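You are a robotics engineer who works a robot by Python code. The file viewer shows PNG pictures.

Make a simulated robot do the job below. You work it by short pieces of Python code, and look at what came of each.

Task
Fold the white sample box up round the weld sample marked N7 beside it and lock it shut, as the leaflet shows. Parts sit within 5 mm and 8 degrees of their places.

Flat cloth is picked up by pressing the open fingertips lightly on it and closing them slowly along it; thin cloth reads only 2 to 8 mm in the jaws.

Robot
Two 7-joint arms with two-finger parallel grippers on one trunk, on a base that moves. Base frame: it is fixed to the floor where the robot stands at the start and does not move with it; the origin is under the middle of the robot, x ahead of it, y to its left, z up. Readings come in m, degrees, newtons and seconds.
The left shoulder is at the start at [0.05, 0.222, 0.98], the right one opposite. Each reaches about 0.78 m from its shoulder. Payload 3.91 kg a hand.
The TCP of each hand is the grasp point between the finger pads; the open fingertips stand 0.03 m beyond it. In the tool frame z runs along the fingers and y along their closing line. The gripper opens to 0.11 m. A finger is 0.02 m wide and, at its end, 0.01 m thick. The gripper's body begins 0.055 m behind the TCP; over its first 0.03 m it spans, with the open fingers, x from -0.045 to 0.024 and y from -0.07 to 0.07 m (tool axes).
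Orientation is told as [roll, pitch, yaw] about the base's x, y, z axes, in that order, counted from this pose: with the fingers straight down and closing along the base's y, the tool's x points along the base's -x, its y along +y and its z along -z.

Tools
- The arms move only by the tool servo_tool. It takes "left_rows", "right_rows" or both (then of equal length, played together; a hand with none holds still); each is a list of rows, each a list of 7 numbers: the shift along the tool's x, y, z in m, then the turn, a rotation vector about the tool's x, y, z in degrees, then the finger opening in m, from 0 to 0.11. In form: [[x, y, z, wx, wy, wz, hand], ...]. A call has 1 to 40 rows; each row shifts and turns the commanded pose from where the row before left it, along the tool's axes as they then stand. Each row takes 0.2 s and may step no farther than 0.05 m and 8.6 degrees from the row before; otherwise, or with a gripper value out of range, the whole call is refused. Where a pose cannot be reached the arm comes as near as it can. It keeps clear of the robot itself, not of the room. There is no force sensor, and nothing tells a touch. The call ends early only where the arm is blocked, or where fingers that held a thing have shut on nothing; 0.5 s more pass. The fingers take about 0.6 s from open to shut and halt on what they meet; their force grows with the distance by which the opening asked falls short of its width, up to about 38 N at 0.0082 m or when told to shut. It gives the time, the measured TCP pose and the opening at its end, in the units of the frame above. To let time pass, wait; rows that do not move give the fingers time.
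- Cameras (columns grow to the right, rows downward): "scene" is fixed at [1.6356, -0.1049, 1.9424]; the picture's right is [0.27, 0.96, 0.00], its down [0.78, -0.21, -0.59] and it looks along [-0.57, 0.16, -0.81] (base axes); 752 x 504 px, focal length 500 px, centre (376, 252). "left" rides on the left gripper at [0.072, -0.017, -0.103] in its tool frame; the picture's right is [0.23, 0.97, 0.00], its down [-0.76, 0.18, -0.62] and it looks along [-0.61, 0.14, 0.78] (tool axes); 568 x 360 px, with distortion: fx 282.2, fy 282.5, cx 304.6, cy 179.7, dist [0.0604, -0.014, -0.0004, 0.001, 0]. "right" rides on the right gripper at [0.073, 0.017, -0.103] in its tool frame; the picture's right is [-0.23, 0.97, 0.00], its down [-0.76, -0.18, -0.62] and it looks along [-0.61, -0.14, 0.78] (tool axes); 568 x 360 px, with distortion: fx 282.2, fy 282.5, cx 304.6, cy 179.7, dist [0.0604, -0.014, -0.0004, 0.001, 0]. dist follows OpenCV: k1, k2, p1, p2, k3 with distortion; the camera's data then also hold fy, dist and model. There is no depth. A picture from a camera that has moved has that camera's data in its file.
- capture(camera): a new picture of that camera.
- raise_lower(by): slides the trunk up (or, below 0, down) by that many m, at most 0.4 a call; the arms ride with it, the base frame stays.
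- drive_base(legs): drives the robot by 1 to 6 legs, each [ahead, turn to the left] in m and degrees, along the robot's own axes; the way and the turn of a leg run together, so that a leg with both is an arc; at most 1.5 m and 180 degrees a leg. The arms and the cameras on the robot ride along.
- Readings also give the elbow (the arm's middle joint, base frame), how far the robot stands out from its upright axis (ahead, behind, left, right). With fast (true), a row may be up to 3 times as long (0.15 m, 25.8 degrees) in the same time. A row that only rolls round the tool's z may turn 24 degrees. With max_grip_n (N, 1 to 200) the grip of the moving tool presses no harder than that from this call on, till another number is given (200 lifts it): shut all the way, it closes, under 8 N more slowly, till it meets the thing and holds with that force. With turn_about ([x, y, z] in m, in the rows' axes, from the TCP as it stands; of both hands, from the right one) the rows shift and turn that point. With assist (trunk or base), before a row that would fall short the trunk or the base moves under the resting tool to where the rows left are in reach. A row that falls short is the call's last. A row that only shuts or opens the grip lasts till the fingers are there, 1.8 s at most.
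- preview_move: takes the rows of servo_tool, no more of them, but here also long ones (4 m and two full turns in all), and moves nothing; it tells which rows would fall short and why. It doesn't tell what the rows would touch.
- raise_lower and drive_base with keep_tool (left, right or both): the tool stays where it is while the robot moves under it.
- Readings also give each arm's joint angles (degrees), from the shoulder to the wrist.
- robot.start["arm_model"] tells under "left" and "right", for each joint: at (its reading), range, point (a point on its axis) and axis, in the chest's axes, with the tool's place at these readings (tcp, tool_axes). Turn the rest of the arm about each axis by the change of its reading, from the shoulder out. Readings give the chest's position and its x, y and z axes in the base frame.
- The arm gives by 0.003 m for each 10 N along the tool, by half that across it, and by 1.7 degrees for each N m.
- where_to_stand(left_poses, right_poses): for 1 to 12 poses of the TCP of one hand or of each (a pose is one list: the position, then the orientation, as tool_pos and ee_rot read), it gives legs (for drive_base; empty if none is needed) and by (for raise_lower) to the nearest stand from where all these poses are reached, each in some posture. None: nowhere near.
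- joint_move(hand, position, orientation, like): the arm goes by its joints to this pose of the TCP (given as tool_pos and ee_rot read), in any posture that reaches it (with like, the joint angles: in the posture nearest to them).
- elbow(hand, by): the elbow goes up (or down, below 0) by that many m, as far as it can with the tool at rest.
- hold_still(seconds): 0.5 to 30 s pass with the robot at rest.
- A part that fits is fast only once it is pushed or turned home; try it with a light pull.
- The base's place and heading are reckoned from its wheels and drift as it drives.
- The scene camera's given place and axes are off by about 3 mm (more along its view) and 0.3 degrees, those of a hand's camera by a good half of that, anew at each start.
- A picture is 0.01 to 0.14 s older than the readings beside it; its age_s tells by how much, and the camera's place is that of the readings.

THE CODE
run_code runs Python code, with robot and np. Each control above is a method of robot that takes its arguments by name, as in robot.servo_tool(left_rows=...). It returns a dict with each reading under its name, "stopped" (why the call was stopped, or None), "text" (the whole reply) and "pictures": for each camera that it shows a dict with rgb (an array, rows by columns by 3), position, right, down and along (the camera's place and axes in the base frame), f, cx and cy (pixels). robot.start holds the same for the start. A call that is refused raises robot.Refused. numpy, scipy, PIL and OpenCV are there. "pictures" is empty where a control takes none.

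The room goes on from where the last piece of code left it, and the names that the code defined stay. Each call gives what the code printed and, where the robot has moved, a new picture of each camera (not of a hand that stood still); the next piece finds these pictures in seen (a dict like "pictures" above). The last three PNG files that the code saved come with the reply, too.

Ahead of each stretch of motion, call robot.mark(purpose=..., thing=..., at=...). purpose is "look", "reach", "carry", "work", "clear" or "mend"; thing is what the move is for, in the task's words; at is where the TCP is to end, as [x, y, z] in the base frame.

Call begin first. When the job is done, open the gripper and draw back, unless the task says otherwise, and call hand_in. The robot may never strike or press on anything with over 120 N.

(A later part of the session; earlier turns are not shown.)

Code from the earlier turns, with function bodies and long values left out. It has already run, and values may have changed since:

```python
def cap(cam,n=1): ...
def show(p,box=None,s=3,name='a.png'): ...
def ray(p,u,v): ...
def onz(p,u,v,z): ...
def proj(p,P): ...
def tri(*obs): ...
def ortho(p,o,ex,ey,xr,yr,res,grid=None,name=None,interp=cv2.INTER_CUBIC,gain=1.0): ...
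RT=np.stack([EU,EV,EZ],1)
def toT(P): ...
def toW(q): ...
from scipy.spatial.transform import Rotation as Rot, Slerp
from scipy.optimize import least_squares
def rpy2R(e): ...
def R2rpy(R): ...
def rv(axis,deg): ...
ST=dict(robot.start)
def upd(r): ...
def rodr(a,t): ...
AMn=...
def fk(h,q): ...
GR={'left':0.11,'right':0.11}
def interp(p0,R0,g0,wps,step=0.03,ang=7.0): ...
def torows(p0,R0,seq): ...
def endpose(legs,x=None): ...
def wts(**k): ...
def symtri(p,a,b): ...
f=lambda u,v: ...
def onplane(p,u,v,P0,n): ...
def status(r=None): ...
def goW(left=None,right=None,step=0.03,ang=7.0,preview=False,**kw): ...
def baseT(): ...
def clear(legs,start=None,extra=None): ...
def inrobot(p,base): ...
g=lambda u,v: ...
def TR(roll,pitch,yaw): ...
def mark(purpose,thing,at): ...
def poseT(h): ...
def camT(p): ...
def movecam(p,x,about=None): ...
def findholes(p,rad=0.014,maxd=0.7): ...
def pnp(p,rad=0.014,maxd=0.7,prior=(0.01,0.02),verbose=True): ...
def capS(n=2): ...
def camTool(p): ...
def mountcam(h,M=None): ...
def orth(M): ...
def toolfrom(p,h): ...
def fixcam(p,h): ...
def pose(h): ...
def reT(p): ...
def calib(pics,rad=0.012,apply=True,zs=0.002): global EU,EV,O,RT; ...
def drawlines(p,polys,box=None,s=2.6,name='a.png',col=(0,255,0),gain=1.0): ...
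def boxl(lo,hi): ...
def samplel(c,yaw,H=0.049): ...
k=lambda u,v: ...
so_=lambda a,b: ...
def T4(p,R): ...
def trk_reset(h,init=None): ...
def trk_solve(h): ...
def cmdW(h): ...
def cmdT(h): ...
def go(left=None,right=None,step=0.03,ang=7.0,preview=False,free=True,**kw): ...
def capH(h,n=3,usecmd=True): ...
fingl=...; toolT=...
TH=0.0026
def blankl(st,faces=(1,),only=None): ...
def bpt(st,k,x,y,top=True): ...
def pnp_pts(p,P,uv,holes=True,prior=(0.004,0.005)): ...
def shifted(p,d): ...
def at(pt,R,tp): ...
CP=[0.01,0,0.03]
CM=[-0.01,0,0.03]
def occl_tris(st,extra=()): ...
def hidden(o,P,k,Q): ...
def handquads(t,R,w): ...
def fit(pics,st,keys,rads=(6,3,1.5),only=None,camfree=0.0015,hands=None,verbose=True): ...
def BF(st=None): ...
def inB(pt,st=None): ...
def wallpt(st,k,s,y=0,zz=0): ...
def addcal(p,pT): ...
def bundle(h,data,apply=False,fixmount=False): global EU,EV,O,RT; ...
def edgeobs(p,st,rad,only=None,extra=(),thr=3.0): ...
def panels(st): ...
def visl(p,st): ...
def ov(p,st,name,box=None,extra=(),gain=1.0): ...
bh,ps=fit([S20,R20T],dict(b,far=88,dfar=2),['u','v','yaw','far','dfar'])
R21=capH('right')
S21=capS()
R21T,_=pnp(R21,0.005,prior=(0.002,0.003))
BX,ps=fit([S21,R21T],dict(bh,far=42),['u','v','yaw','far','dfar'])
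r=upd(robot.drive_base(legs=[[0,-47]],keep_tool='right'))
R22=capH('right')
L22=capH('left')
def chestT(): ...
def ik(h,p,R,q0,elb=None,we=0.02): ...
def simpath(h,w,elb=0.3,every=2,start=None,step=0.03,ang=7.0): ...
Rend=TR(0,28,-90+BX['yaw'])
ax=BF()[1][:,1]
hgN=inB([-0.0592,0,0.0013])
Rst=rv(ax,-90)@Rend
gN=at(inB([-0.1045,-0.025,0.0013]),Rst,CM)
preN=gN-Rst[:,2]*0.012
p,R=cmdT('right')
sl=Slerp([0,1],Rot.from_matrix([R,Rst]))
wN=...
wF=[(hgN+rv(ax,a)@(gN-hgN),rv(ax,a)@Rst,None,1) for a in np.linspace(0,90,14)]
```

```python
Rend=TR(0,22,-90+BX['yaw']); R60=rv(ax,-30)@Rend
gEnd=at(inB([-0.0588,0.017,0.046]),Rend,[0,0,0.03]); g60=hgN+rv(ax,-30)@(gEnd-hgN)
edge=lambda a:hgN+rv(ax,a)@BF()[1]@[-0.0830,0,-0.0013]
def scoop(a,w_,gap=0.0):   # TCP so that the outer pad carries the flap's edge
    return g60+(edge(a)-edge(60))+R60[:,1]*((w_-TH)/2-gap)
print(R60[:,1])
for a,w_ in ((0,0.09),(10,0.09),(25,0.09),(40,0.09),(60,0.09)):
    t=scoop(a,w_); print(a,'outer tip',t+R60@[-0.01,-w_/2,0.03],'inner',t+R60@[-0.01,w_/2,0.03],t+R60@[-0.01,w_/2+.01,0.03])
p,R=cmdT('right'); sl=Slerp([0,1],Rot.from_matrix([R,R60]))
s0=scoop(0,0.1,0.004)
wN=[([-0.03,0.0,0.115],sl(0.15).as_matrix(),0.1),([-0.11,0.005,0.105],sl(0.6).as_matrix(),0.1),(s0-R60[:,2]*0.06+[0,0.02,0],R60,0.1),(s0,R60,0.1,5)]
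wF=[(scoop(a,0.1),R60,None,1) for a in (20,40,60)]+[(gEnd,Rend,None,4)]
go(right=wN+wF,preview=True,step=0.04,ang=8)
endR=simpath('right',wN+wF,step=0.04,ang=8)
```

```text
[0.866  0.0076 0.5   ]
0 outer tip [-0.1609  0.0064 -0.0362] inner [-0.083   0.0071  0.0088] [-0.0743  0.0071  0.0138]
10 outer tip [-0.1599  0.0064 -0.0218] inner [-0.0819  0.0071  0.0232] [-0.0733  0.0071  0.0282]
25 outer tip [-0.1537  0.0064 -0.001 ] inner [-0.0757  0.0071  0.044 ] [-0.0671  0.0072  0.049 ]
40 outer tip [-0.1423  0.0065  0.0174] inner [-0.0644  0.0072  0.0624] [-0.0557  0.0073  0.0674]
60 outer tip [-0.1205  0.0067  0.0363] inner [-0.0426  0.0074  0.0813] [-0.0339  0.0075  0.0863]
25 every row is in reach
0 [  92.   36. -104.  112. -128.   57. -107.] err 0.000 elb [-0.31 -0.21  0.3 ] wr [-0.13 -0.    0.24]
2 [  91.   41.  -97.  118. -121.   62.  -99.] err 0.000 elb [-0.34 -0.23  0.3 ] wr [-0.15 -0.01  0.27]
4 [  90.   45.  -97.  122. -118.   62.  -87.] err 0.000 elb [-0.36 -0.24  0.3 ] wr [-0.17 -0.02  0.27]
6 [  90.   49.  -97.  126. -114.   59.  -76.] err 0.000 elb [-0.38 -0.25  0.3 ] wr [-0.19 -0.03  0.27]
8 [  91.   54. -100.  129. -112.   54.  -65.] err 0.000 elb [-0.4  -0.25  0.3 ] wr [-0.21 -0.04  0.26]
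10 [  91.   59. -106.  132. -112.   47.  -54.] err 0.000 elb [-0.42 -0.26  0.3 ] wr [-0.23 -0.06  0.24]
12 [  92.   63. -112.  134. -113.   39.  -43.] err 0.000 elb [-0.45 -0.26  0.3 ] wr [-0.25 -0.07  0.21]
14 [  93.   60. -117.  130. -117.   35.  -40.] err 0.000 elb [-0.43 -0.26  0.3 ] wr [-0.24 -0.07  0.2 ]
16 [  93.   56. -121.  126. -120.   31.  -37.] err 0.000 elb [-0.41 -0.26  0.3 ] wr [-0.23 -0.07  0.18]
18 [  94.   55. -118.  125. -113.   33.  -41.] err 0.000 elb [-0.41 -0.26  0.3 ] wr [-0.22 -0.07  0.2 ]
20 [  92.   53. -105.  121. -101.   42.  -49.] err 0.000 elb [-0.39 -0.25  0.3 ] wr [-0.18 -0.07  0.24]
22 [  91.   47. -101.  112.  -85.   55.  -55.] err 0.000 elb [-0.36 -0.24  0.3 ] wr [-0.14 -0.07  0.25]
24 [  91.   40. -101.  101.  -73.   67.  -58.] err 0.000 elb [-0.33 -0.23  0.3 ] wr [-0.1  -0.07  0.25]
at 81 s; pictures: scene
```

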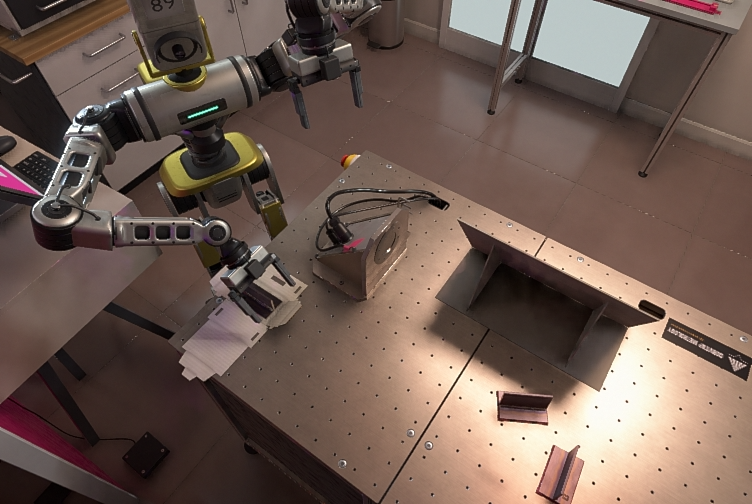

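```python
gEnd=at(inB([-0.0588,0.020,0.046]),Rend,[0,0,0.03]); g60=hgN+rv(ax,-30)@(gEnd-hgN)
up60=rv(ax,60)@BF()[1]@[-1,0,0]
s0=scoop(0,0.055,0.004)+up60*0.018
print(s0+R60@[-0.01,-0.0275,0.03],s0+R60@[-0.01,0.0275,0.03])
wN=[([-0.03,0.0,0.115],sl(0.15).as_matrix(),0.11),([-0.11,0.005,0.105],sl(0.6).as_matrix(),0.055),(s0+up60*0.035-R60[:,1]*0.004,R60,0.055),(s0,R60,0.055,5)]
mark('reach','near side wall of the sample box',s0)
go(right=wN,step=0.04,ang=8)
R23=capH('right'); S23=capS()
b,ps=fit([S23,R23],BX,['u','v','yaw','far'],camfree=0.004); t,R=toolT(ps[1]); print(t-cmdT('right')[0])
ov(ps[1],b,'a.png'); ov(S23,b,'b.png',extra=fingl(t,R,0.055))
```

```text
[-0.1734  0.0093 -0.0226] [-0.1258  0.0097  0.0049]
right dev mm [-0.7  0.9 -1.6] deg [-0.   0.   0.3] right cmd [-0.1657  0.0077  0.0176] [ 32.   18.9 -78. ] w 0.0553 q [75.4, 61.9, -104.3, 130.4, -122.9, 38.5, -41.9] elb [-0.45 -0.26  0.25]
t 84.6 rows 18 chest 1.18
fit {'u': -0.04, 'v': -0.0002, 'yaw': 0.4, 'far': 41.4} cam mm [-0.8  0.8 -0.1] n 595 inl 0.97
[-0.0008  0.0008 -0.0001]
at 85 s; pictures: scene, right, a.png, b.png
```

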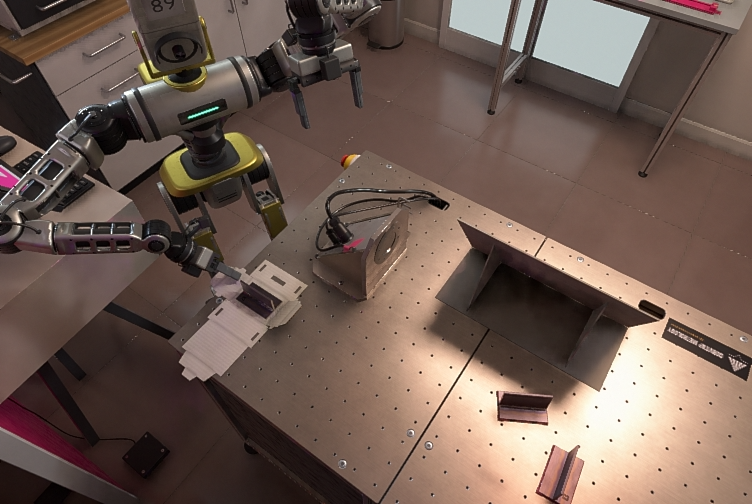

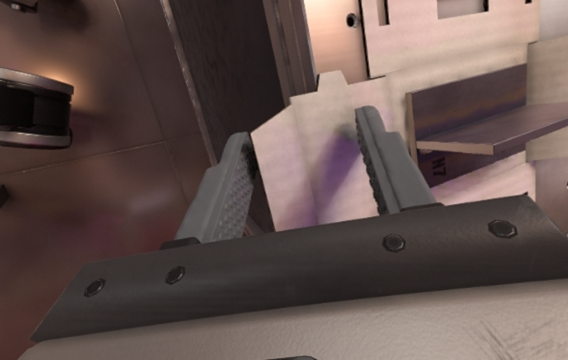

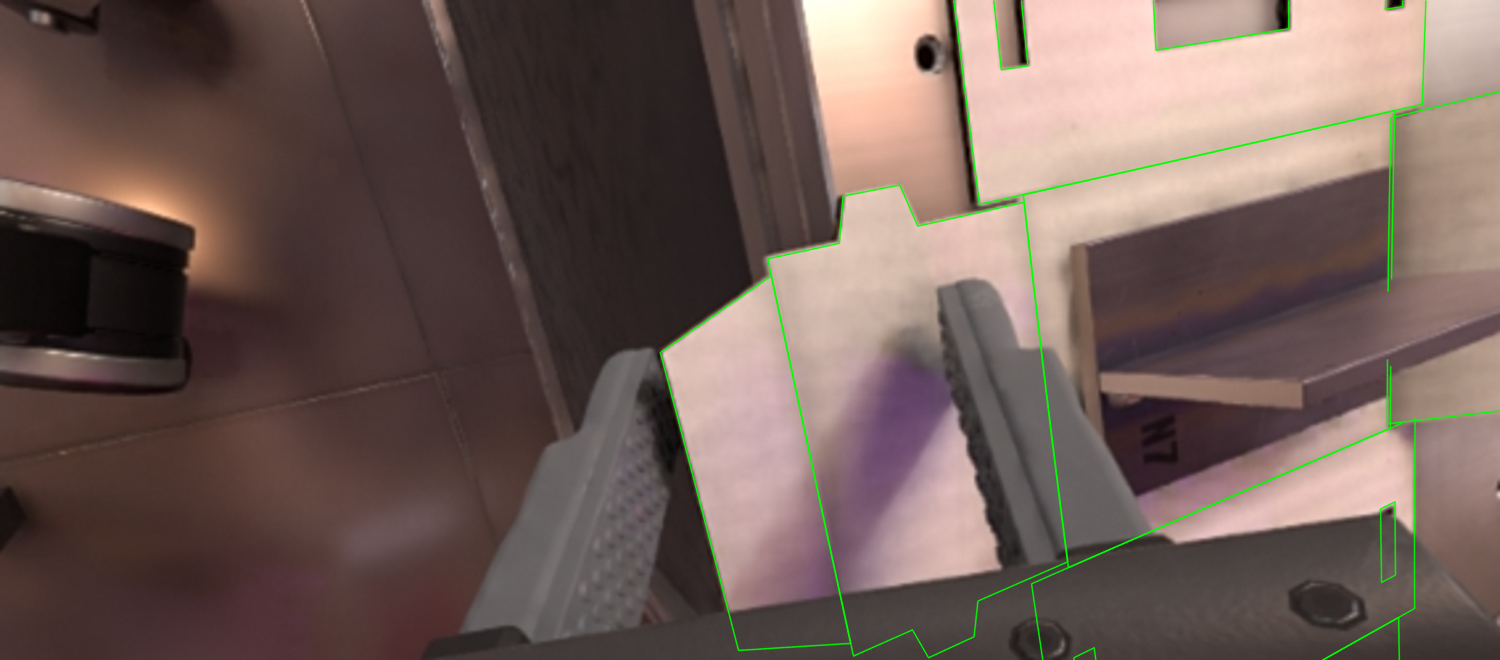

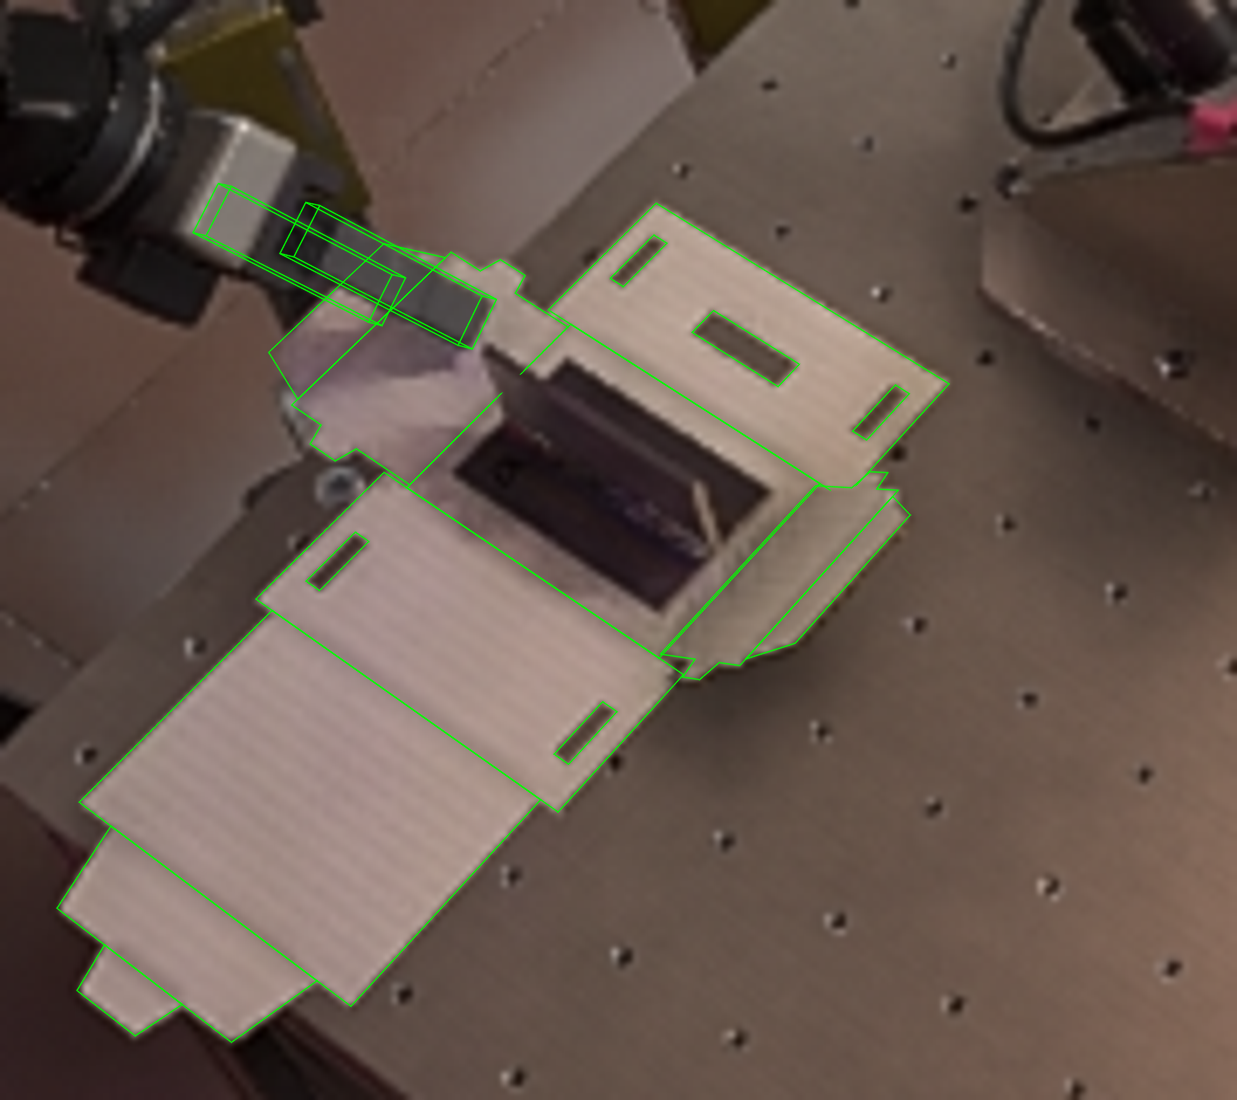

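```python
mark('work','near side wall of the sample box',gEnd)
w=[(scoop(a,0.055,g_)+up60*0.018,R60,None,1) for a,g_ in ((1,0.0),(5,-0.001),(12,-0.001),(19,-0.001),(26,-0.001),(33,-0.001),(40,-0.001))]
w+=[(g60+up60*0.014,R60,0.014,1),(g60+up60*0.012,R60,0.014,1),(g60+up60*0.008,R60,0.014,1)]
go(right=w,free=False)
R24=capH('right'); S24=capS()
b,ps=fit([S24,R24],dict(BX,near=55),['u','v','yaw','far','near','dnear'],camfree=0.002); t,R=toolT(ps[1]); print(t-cmdT('right')[0])
ov(ps[1],b,'a.png'); ov(S24,b,'b.png')
```

```text
right dev mm [-1.1  1.1  0.4] deg [-0.1  0.1 -0.2] right cmd [-0.1392  0.0076  0.0712] [ 31.9  18.9 -78.1] w 0.0139 q [84.1, 59.6, -101.1, 129.6, -110.5, 43.6, -44.1] elb [-0.43 -0.26  0.28]
t 87.1 rows 10 chest 1.1827
fit {'u': -0.0245, 'v': -0.0007, 'yaw': 0.1, 'far': 41.0, 'near': 51.2, 'dnear': 4.5} cam mm [ 7.2 -0.2  0.5] n 616 inl 0.93
[ 0.0072 -0.0002  0.0005]
at 87 s; pictures: scene, right, a.png, b.png
```

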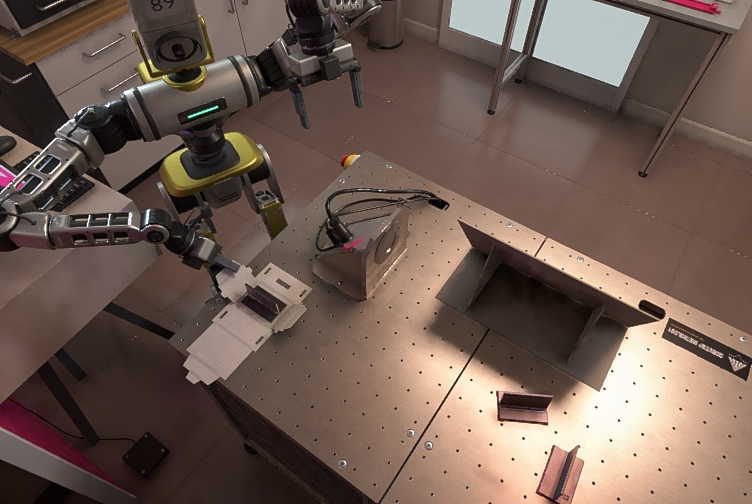

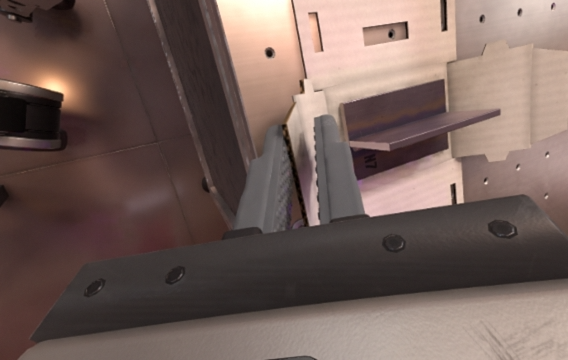

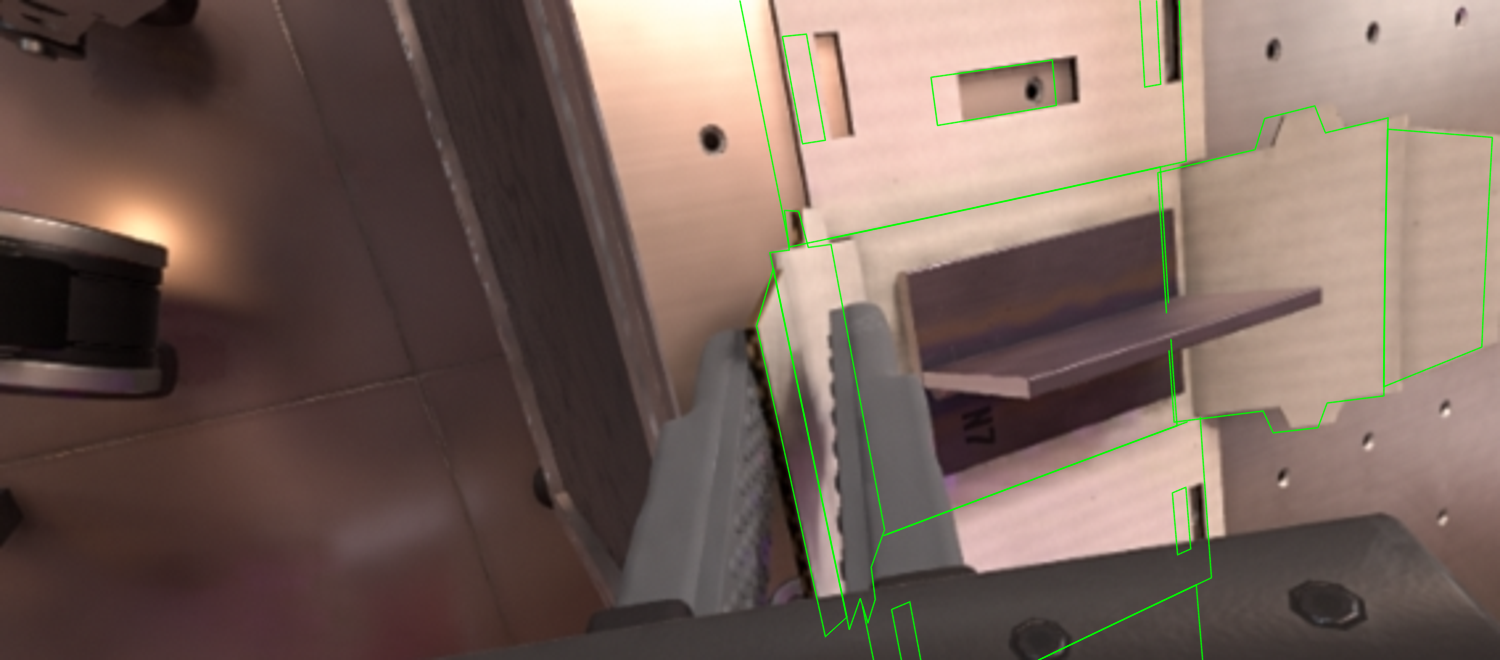

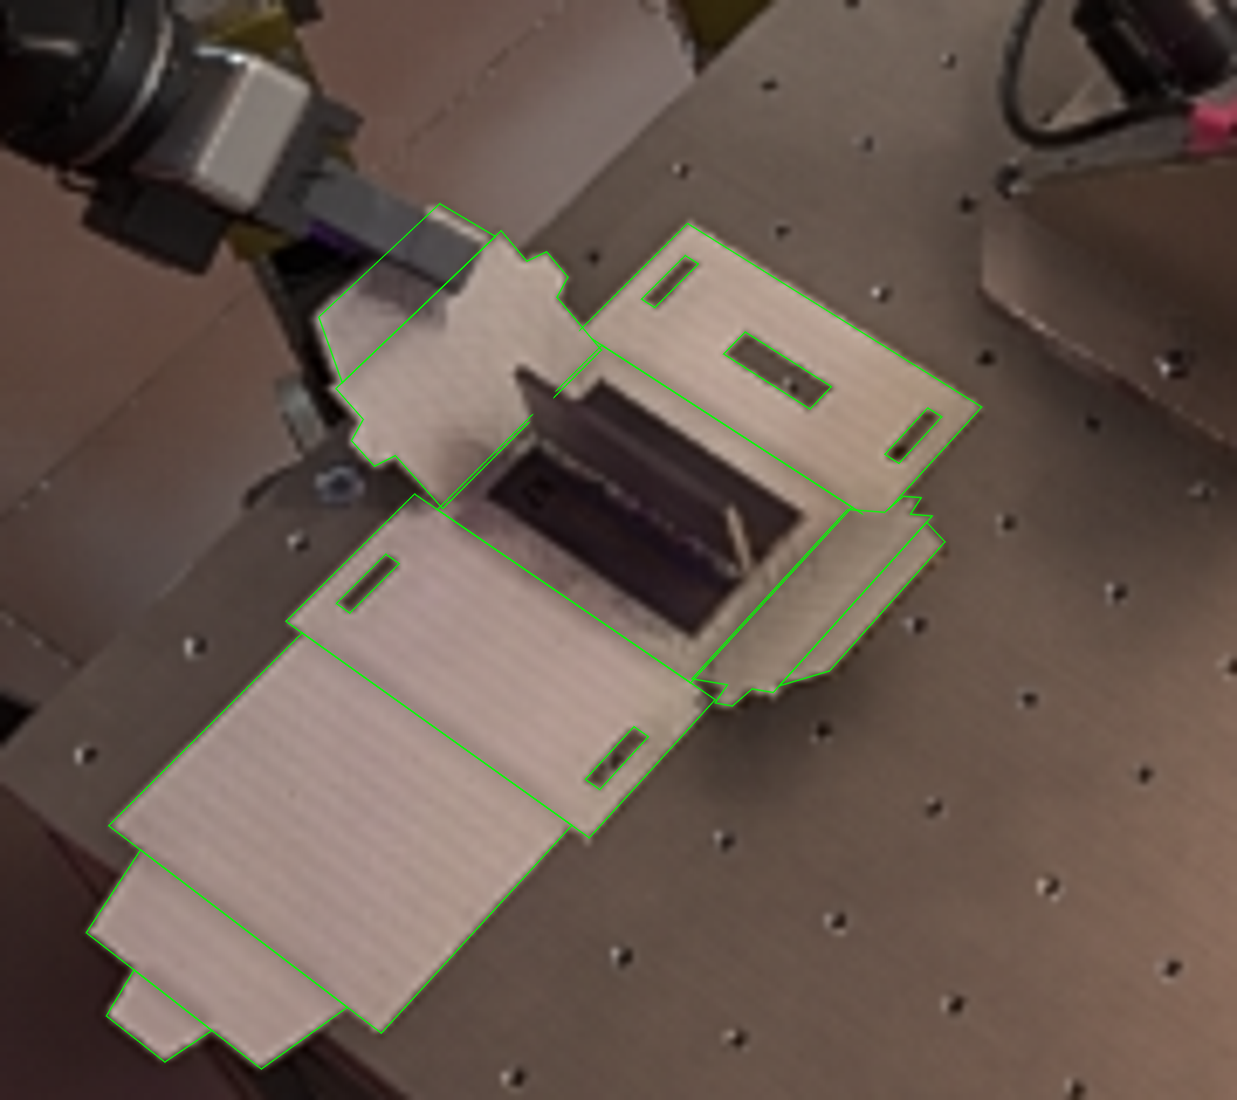

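```python
BX,ps=fit([S24,R24],b,['u','v','yaw','far','near','dnear'],camfree=0.002)
t,R=toolT(ps[1]); e=wallpt(BX,'dnear',0.0235,0,-0.0013); print('edge in tool',R.T@(e-t))
ax=BF()[1][:,1]; hgN=inB([-0.0592,0,0.0013])
Rend=TR(0,22,-90+BX['yaw']); gEnd=at(inB([-0.0588,0.020,0.045]),Rend,[0,0,0.03])
def nearpose(a): Q=rv(ax,a-90); return hgN+Q@(gEnd-hgN),Q@Rend
g55,R55=nearpose(55); up55=rv(ax,55)@BF()[1]@[-1,0,0]
p,R=cmdT('right'); print('to go along/normal',(g55-p)@up55,(g55-p)@R55[:,1])
for w_ in (0.06,0.07,0.08):
    print(w_,np.degrees(np.arcsin(w_/2/0.083)),[ (BF()[1].T@(g55+R55@[x,y,0.03]-BF()[0])).round(4) for x in (-.01,) for y in (-w_/2,w_/2,w_/2+.01)])
```

```text
fit {'u': -0.0243, 'v': -0.0005, 'yaw': -0.0, 'far': 41.1, 'near': 45.6, 'dnear': -35.8} cam mm [-0.8  0.2  0.2] n 675 inl 0.98
edge in tool [-0.0142 -0.0204  0.013 ]
to go along/normal -0.01773162695647888 0.005941541040588899
0.06 21.189013090997406 [array([-0.1064,  0.0107,  0.0171]), array([-0.0572,  0.0107,  0.0515]), array([-0.049 ,  0.0107,  0.0572])]
0.07 24.941124758928492 [array([-0.1105,  0.0107,  0.0142]), array([-0.0531,  0.0107,  0.0543]), array([-0.0449,  0.0107,  0.0601])]
0.08 28.811379709285255 [array([-0.1146,  0.0107,  0.0113]), array([-0.049 ,  0.0107,  0.0572]), array([-0.0408,  0.0107,  0.0629])]
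at 87 s; pictures: none, as the robot has not moved
```

```python
BX,_=fit([S24],dict(BX,near=51,dnear=4),['u','v','yaw','near','dnear'])
ax=BF()[1][:,1]; hgN=inB([-0.0592,0,0.0013])
Rend=TR(0,22,-90+BX['yaw']); gEnd=at(inB([-0.0588,0.020,0.045]),Rend,[0,0,0.03])
gA,RA=nearpose(57); upA=rv(ax,57)@BF()[1]@[-1,0,0]; gA=gA+[0.0008,-0.0005,0]
p,R=cmdT('right')
go(right=[(p,R,0.07,1)],free=False)
w=[(gA-upA*0.005-RA[:,1]*0.004,RA,0.07,4),(gA-upA*0.007,RA,0.07,1),(gA-upA*0.004,RA,0.05,1),(gA-upA*0.0015,RA,0.03,1),(gA-upA*0.0005,RA,0.014,2)]
go(right=w,free=False)
R25=capH('right'); S25=capS()
b,_=fit([S25],dict(BX,near=52),['u','v','yaw','near','dnear']); t,R=cmdT('right'); print('edge in tool',R.T@(wallpt(b,'dnear',0.0235,0,-0.0013)-t))
ov(R25,b,'a.png'); ov(S25,b,'b.png')
```

```text
fit {'u': -0.0243, 'v': -0.0006, 'yaw': 0.0, 'near': 45.1, 'dnear': 9.4} cam mm [] n 487 inl 0.99
right dev mm [-1.2  1.2  0.3] deg [-0.1  0.1 -0.2] right cmd [-0.1392  0.0076  0.0712] [ 31.9  18.9 -78.1] w 0.0699 q [84.1, 59.6, -101.1, 129.6, -110.5, 43.6, -44.0] elb [-0.43 -0.26  0.28]
t 87.8 rows 1 chest 1.1827
right dev mm [0.2 0.9 1.6] deg [-0.2  0.1 -0.1] right cmd [-0.1211  0.0077  0.0611] [ 35.   18.3 -77.6] w 0.0138 q [81.5, 57.6, -100.7, 126.8, -115.5, 40.9, -42.6] elb [-0.42 -0.26  0.27]
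t 90.3 rows 9 chest 1.1827
fit {'u': -0.0189, 'v': -0.0002, 'yaw': -0.7, 'near': 17.4, 'dnear': 75.1} cam mm [] n 190 inl 0.73
edge in tool [-0.0088 -0.0221  0.0048]
at 90 s; pictures: scene, right, a.png, b.png
```

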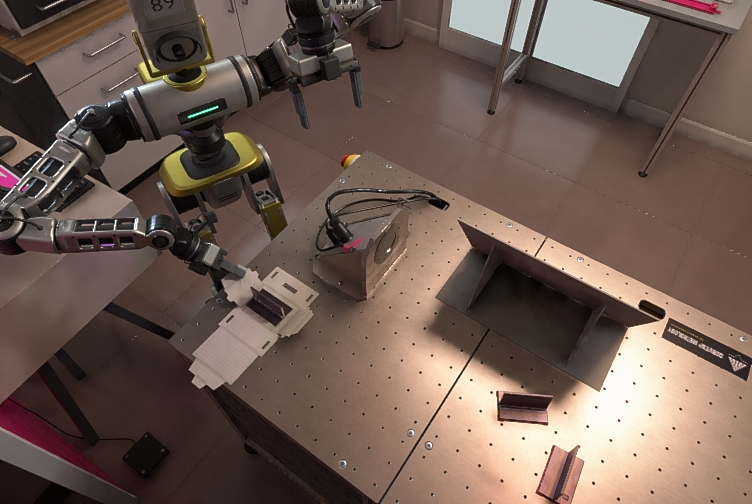

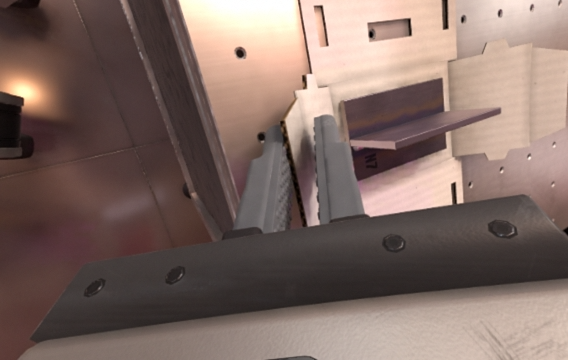

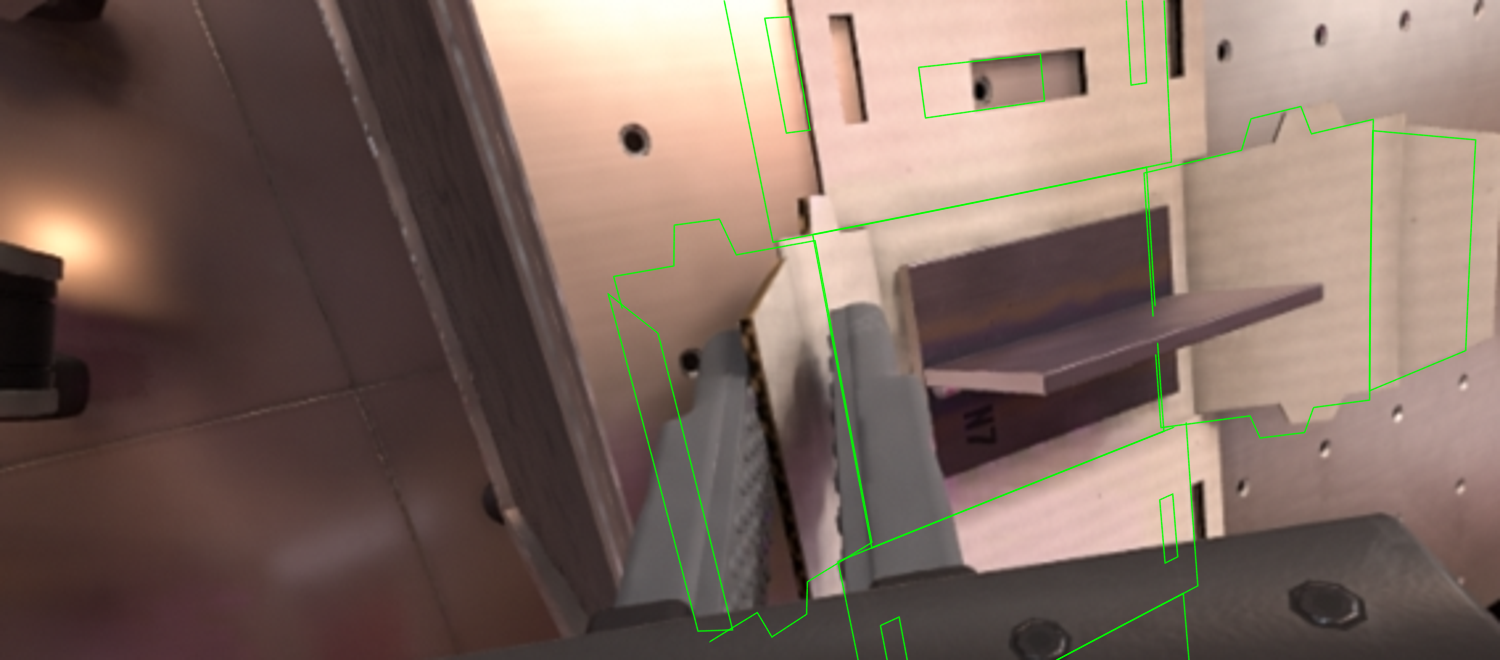

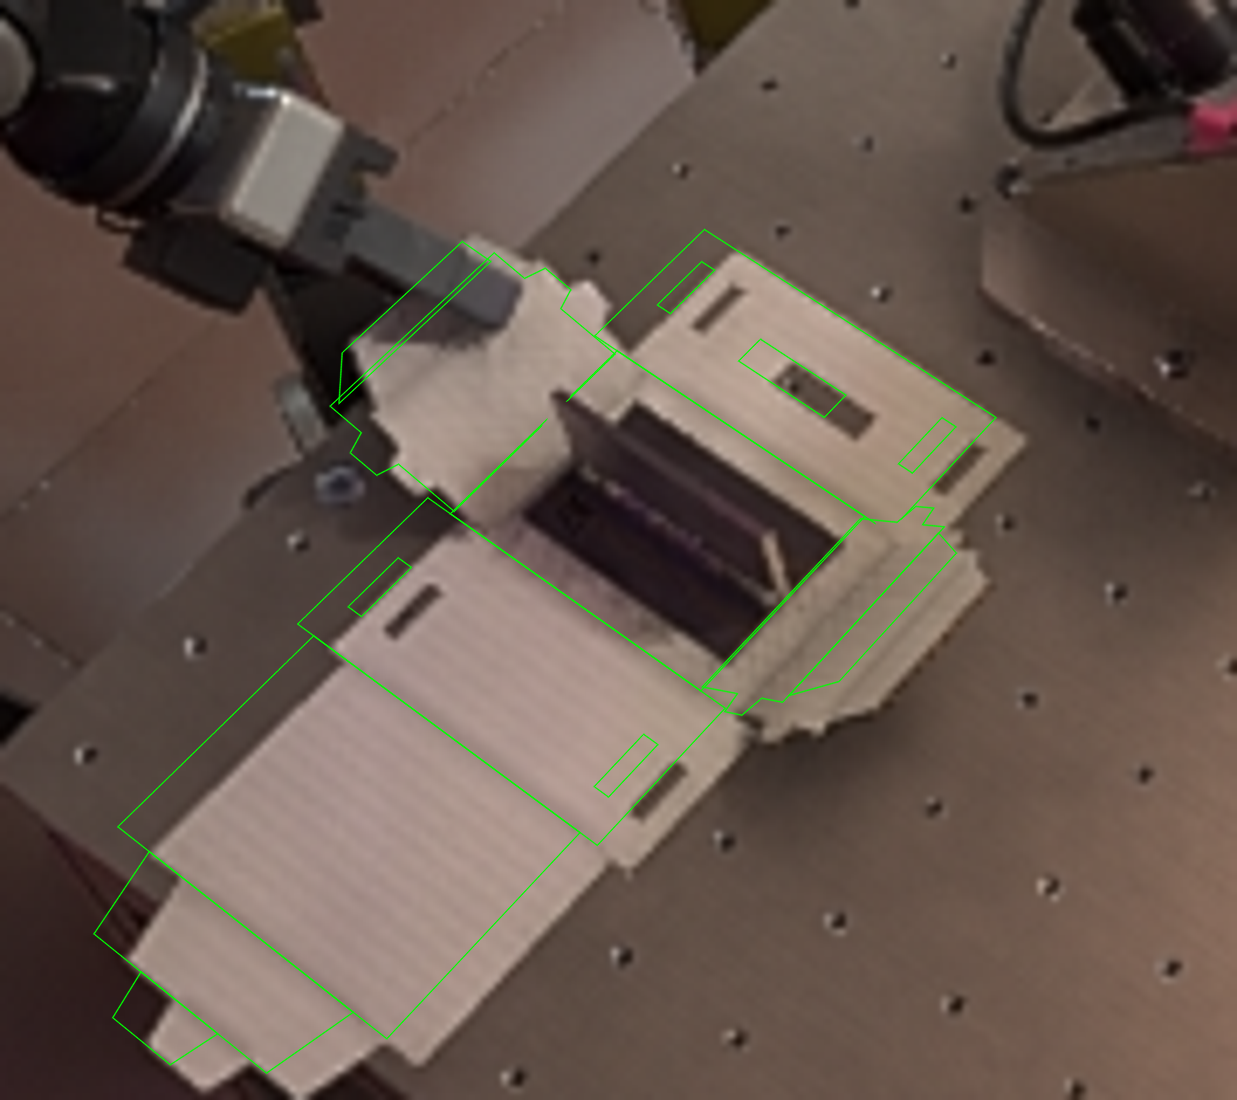

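```python
b,_=fit([S25],dict(BX,u=-0.006,near=45,dnear=9),['u','v','yaw'],only=['front','back','lid','flap','far','dfar'])
BX,ps=fit([S25,R25],b,['u','v','yaw','near'],only=['front','back','lid','flap','far','dfar','near'])
b,_=fit([S25],BX,['dnear'])
t,R=toolT(ps[1]); print(t-cmdT('right')[0])
for s_ in (0,0.0235): print('edge in tool',R.T@(wallpt(b,'dnear',s_,-0.012,0)-t))
ov(ps[1],b,'a.png',box=(230,50,400,240)); ov(S25,b,'b.png',extra=fingl(t,R,0.014))
```

```text
fit {'u': -0.003, 'v': -0.0007, 'yaw': -0.8} cam mm [] n 396 inl 0.99
fit {'u': -0.003, 'v': -0.0007, 'yaw': -0.8, 'near': 40.3} cam mm [-1.1 -0.3  0.4] n 623 inl 0.98
fit {'dnear': 6.7} cam mm [] n 477 inl 0.98
[-0.0011 -0.0003  0.0004]
edge in tool [-0.0048  0.0002  0.0264]
edge in tool [ 0.0041 -0.0039  0.005 ]
at 90 s; pictures: a.png, b.png
```

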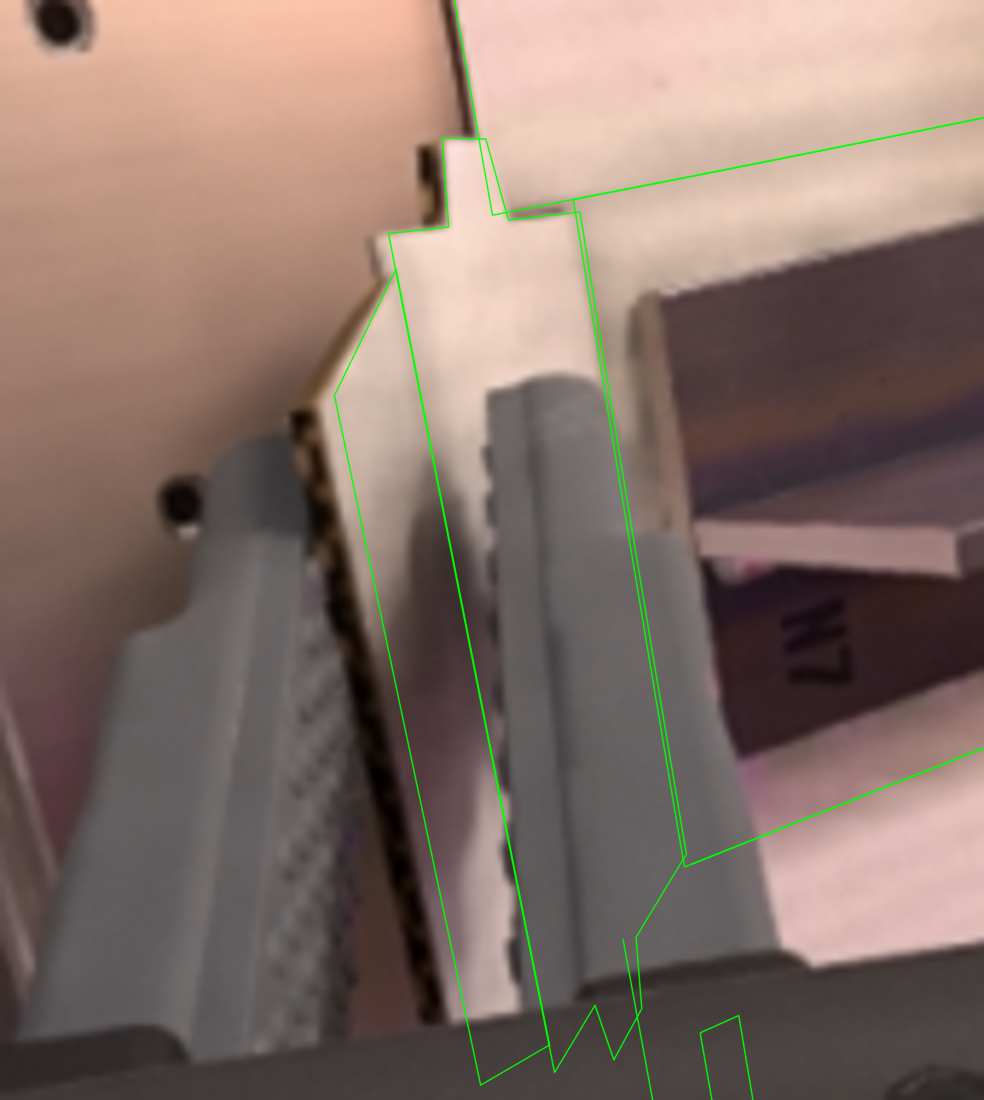

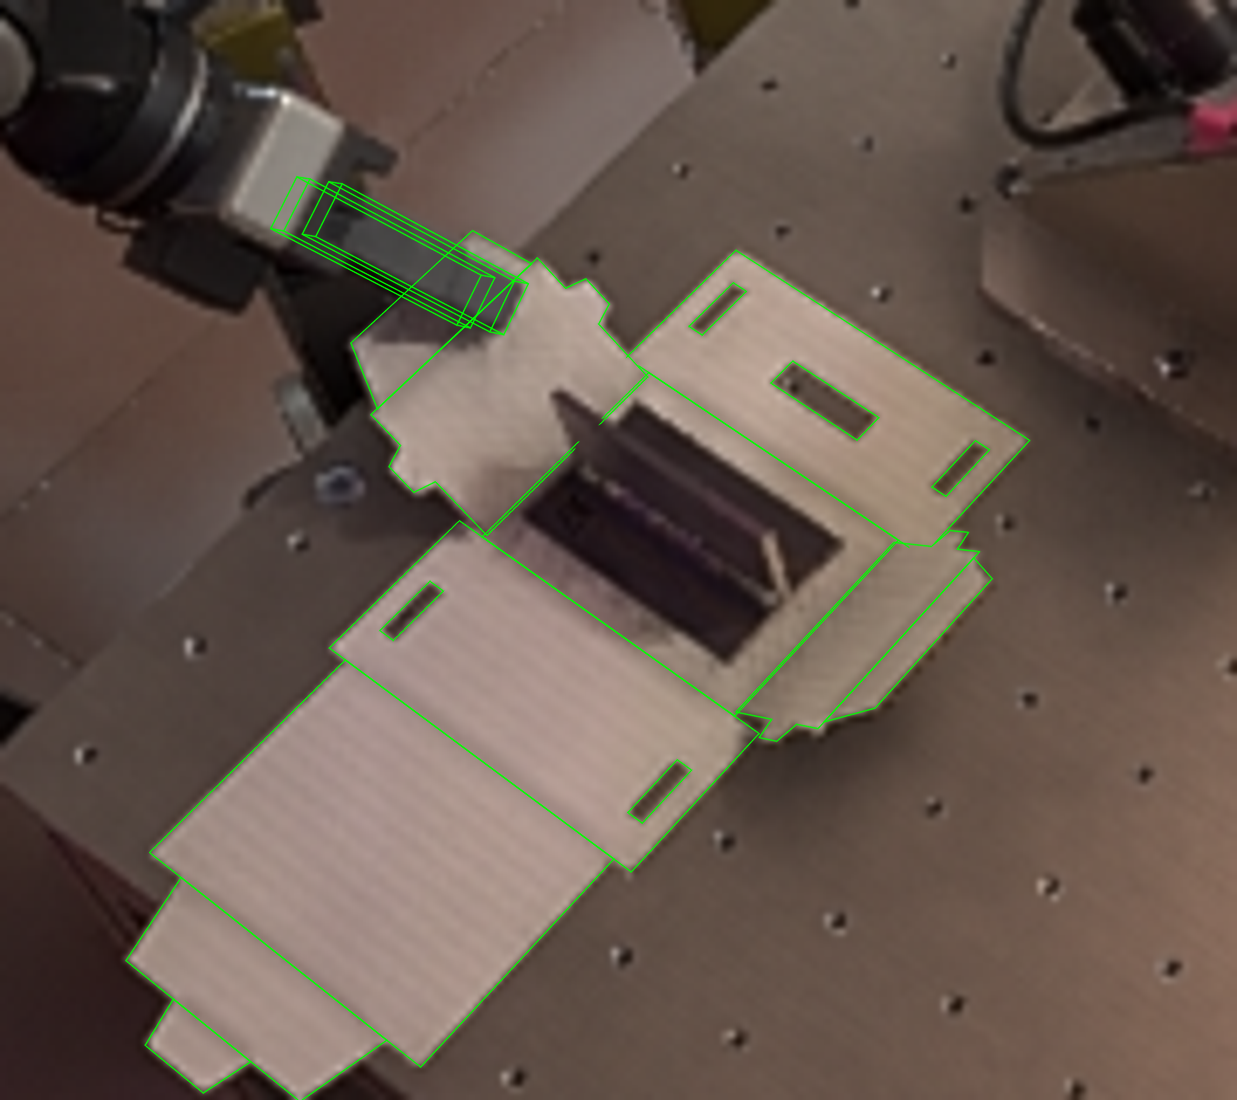

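```python
BX['dnear']=3.0
ax=BF()[1][:,1]; hgN=inB([-0.0592,0,0.0013])
Rend=TR(0,22,-90+BX['yaw']); gEnd=at(inB([-0.0588,0.020,0.044]),Rend,[0,0,0.03])
def sc2(tau,th_,w_,back):
    g_,R_=nearpose(tau); return g_+(edge(th_)-edge(tau))+R_[:,1]*(w_-TH)/2+rv(ax,tau)@BF()[1]@[-back,0,0]+[0.001,0,0],R_
w=[(*sc2(50,35,0.014,0.014),0.014,1),(*sc2(43,30,0.02,0.014),0.024,1),(*sc2(36,26.5,0.024,0.013),0.024,1),(*sc2(34,26,0.024,0.008),0.024,1),(*sc2(34,26,0.024,-0.001),0.024,3)]
t,R=w[-1][:2]; print('lowest',t+R@[-0.01,-0.022,0.03],t+R@[-0.024,-0.068,-0.055])
if go(right=w,preview=True):
    go(right=w,free=False)
    R26=capH('right'); S26=capS()
    def refit(S,H,st,keys,only=None,**k):
        b,_=fit([S],st,['u','v','yaw'],rads=(12,6,3),only=only or ['front','back','lid','flap'],verbose=False)
        return fit([S]+H,b,['u','v','yaw']+keys,**k)
    b,ps=refit(S26,[R26],dict(BX,near=26),['near','dnear'])
    t,R=toolT(ps[1]); print(t-cmdT('right')[0])
    for s_ in (0,0.0235): print('edge in tool',R.T@(wallpt(b,'dnear',s_,-0.012,0)-t))
    ov(ps[1],b,'a.png'); ov(S26,b,'b.png',extra=fingl(t,R,0.024))
```

```text
lowest [-0.1042  0.0115  0.0034] [-0.1915 -0.0321  0.0064]
7 every row is in reach
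right dev mm [-0.7 -0.4  0.8] deg [-0.   0.1  0.1] right cmd [-0.1181  0.0097  0.0393] [ 58.   12.1 -72.3] w 0.0235 q [47.5, 61.9, -80.6, 129.2, -160.3, 28.9, -31.6] elb [-0.48 -0.25  0.2 ]
t 92.1 rows 7 chest 1.1793
fit {'u': -0.0026, 'v': -0.0007, 'yaw': -0.9, 'near': 25.7, 'dnear': 3.0} cam mm [-0.4 -0.2 -0.8] n 726 inl 0.98
[-0.0004 -0.0002 -0.0008]
edge in tool [ 0.     -0.008   0.0096]
edge in tool [ 0.0088 -0.0102 -0.0121]
at 92 s; pictures: scene, right, a.png, b.png
```

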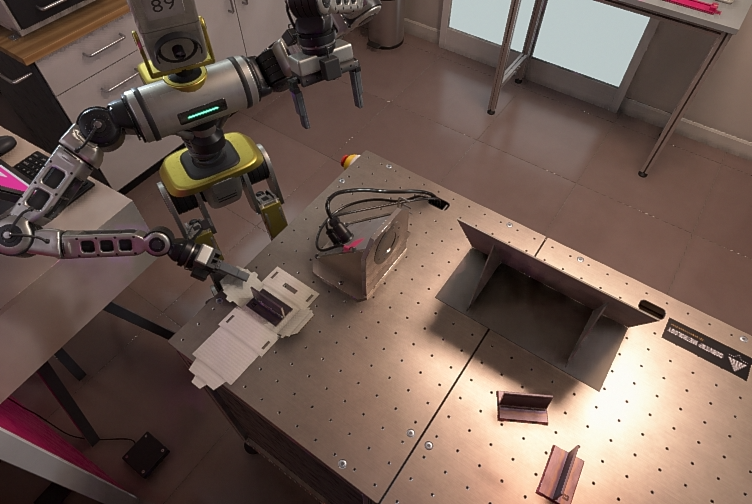

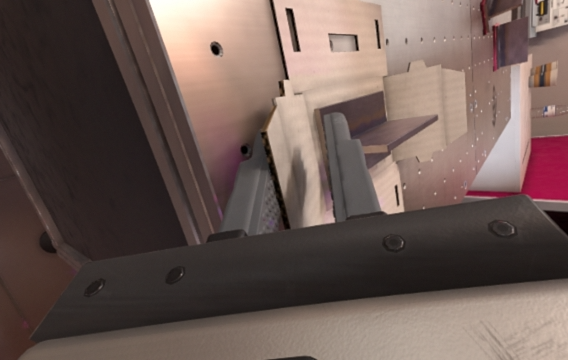

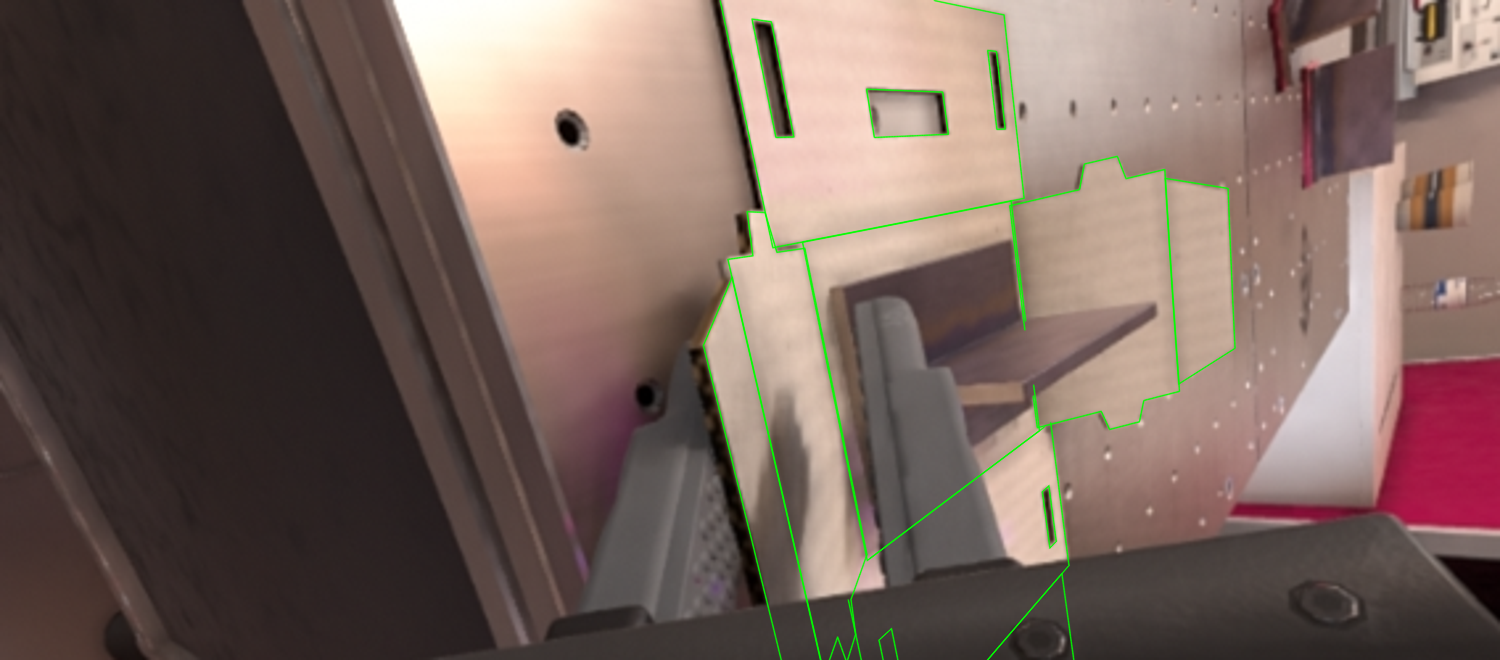

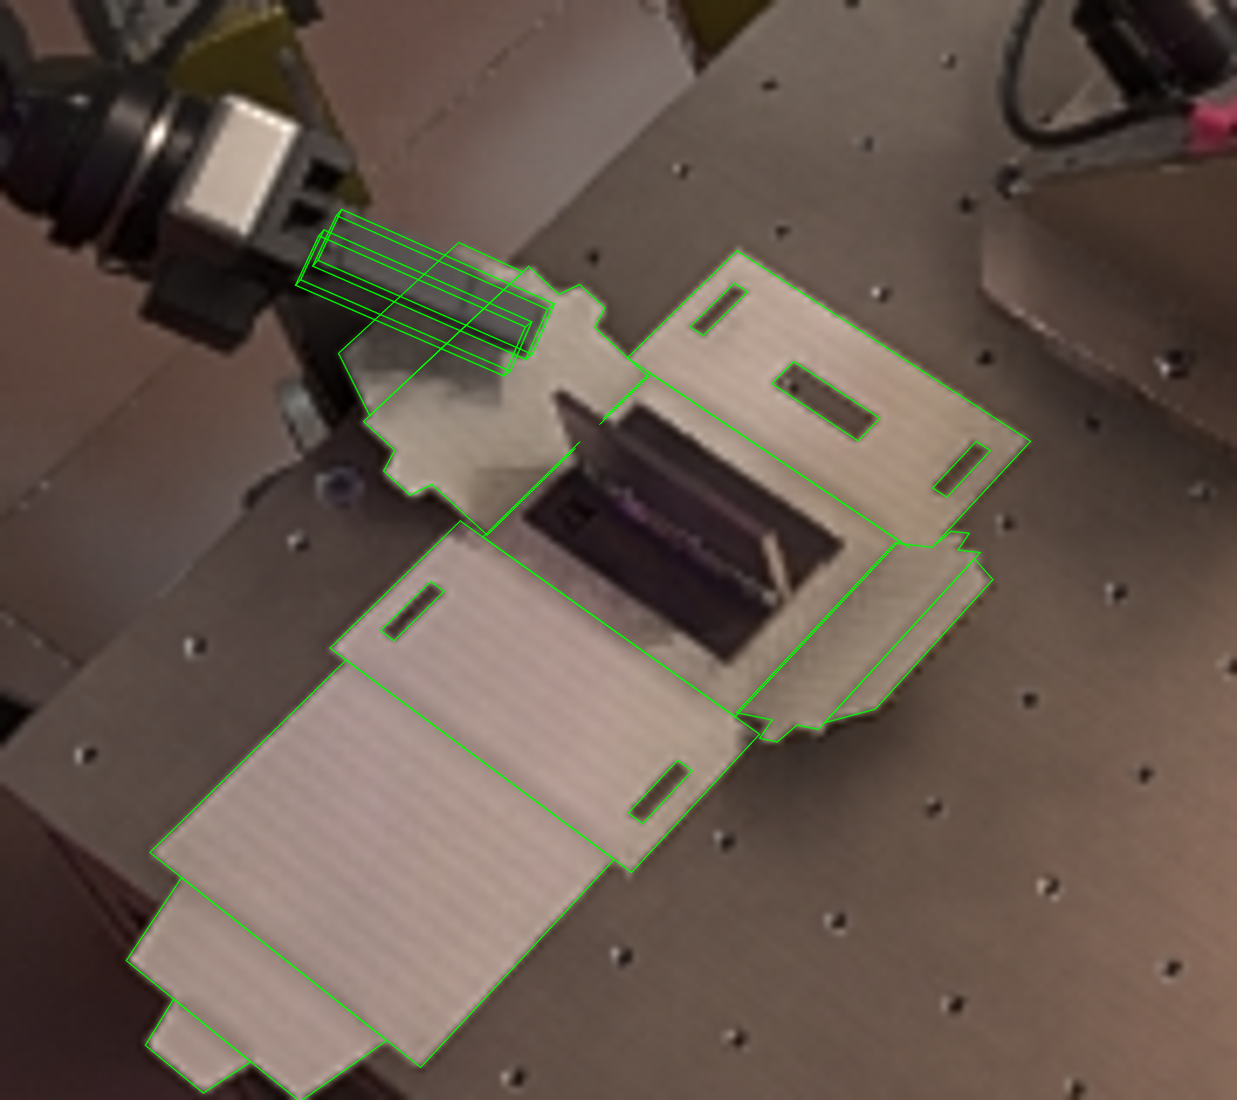

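```python
BX=b; p0,R0_=cmdT('right')
go(right=[(p0+[0,0,0.0006],R0_,0.0,1)],free=False,max_grip_n=200)
p0,R0_=cmdT('right'); hg=hgN+[0.0006,0,0.0006]
w=[]
for a in (2,6,12,18,24,30,36,42,47,51,54,56):
    s_=a/56; Q=rv([0,0,1],0.9*s_)@rv(ax,a); w.append((hg+Q@(p0-hg)+np.array([-0.055,-0.004,-0.0003])*s_,Q@R0_,None,1))
if ST['right_gripper_width']<0.004 and go(right=w,preview=True):
    mark('work','near side wall of the sample box',w[-1][0])
    go(right=w,free=False)
    R27=capH('right'); S27=capS()
    b,ps=refit(S27,[R27],dict(BX,u=BX['u']-0.055,v=-0.004,yaw=0,near=90,dnear=0),['near','far'])
    t,R=toolT(ps[1]); print(t-cmdT('right')[0])
    ov(ps[1],b,'a.png',extra=samplel(inB([0,0,TH],b),b['yaw'],0.049)); ov(S27,b,'b.png')
```

```text
right dev mm [0.2 0.6 0.1] deg [0.  0.4 0.1] right cmd [-0.1181  0.0097  0.0399] [ 58.   12.1 -72.3] w 0.0021 q [45.2, 61.6, -78.3, 128.9, -159.0, 29.1, -33.7] elb [-0.48 -0.24  0.19]
t 92.8 rows 1 chest 1.182
12 every row is in reach
right dev mm [1.2 2.3 0.7] deg [-0.1  0.  -0.1] right cmd [-0.1168  0.0049  0.0698] [  0.   22.  -89.9] w 0.0021 q [77.4, 43.1, -84.5, 105.8, -82.2, 75.9, -53.2] elb [-0.35 -0.23  0.25]
t 95.6 rows 12 chest 1.1818
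fit {'u': -0.0562, 'v': -0.0024, 'yaw': 0.1, 'near': 89.3, 'far': 40.1} cam mm [0.2 1.1 1.3] n 587 inl 0.96
[0.0002 0.0011 0.0013]
at 96 s; pictures: scene, right, a.png, b.png
```

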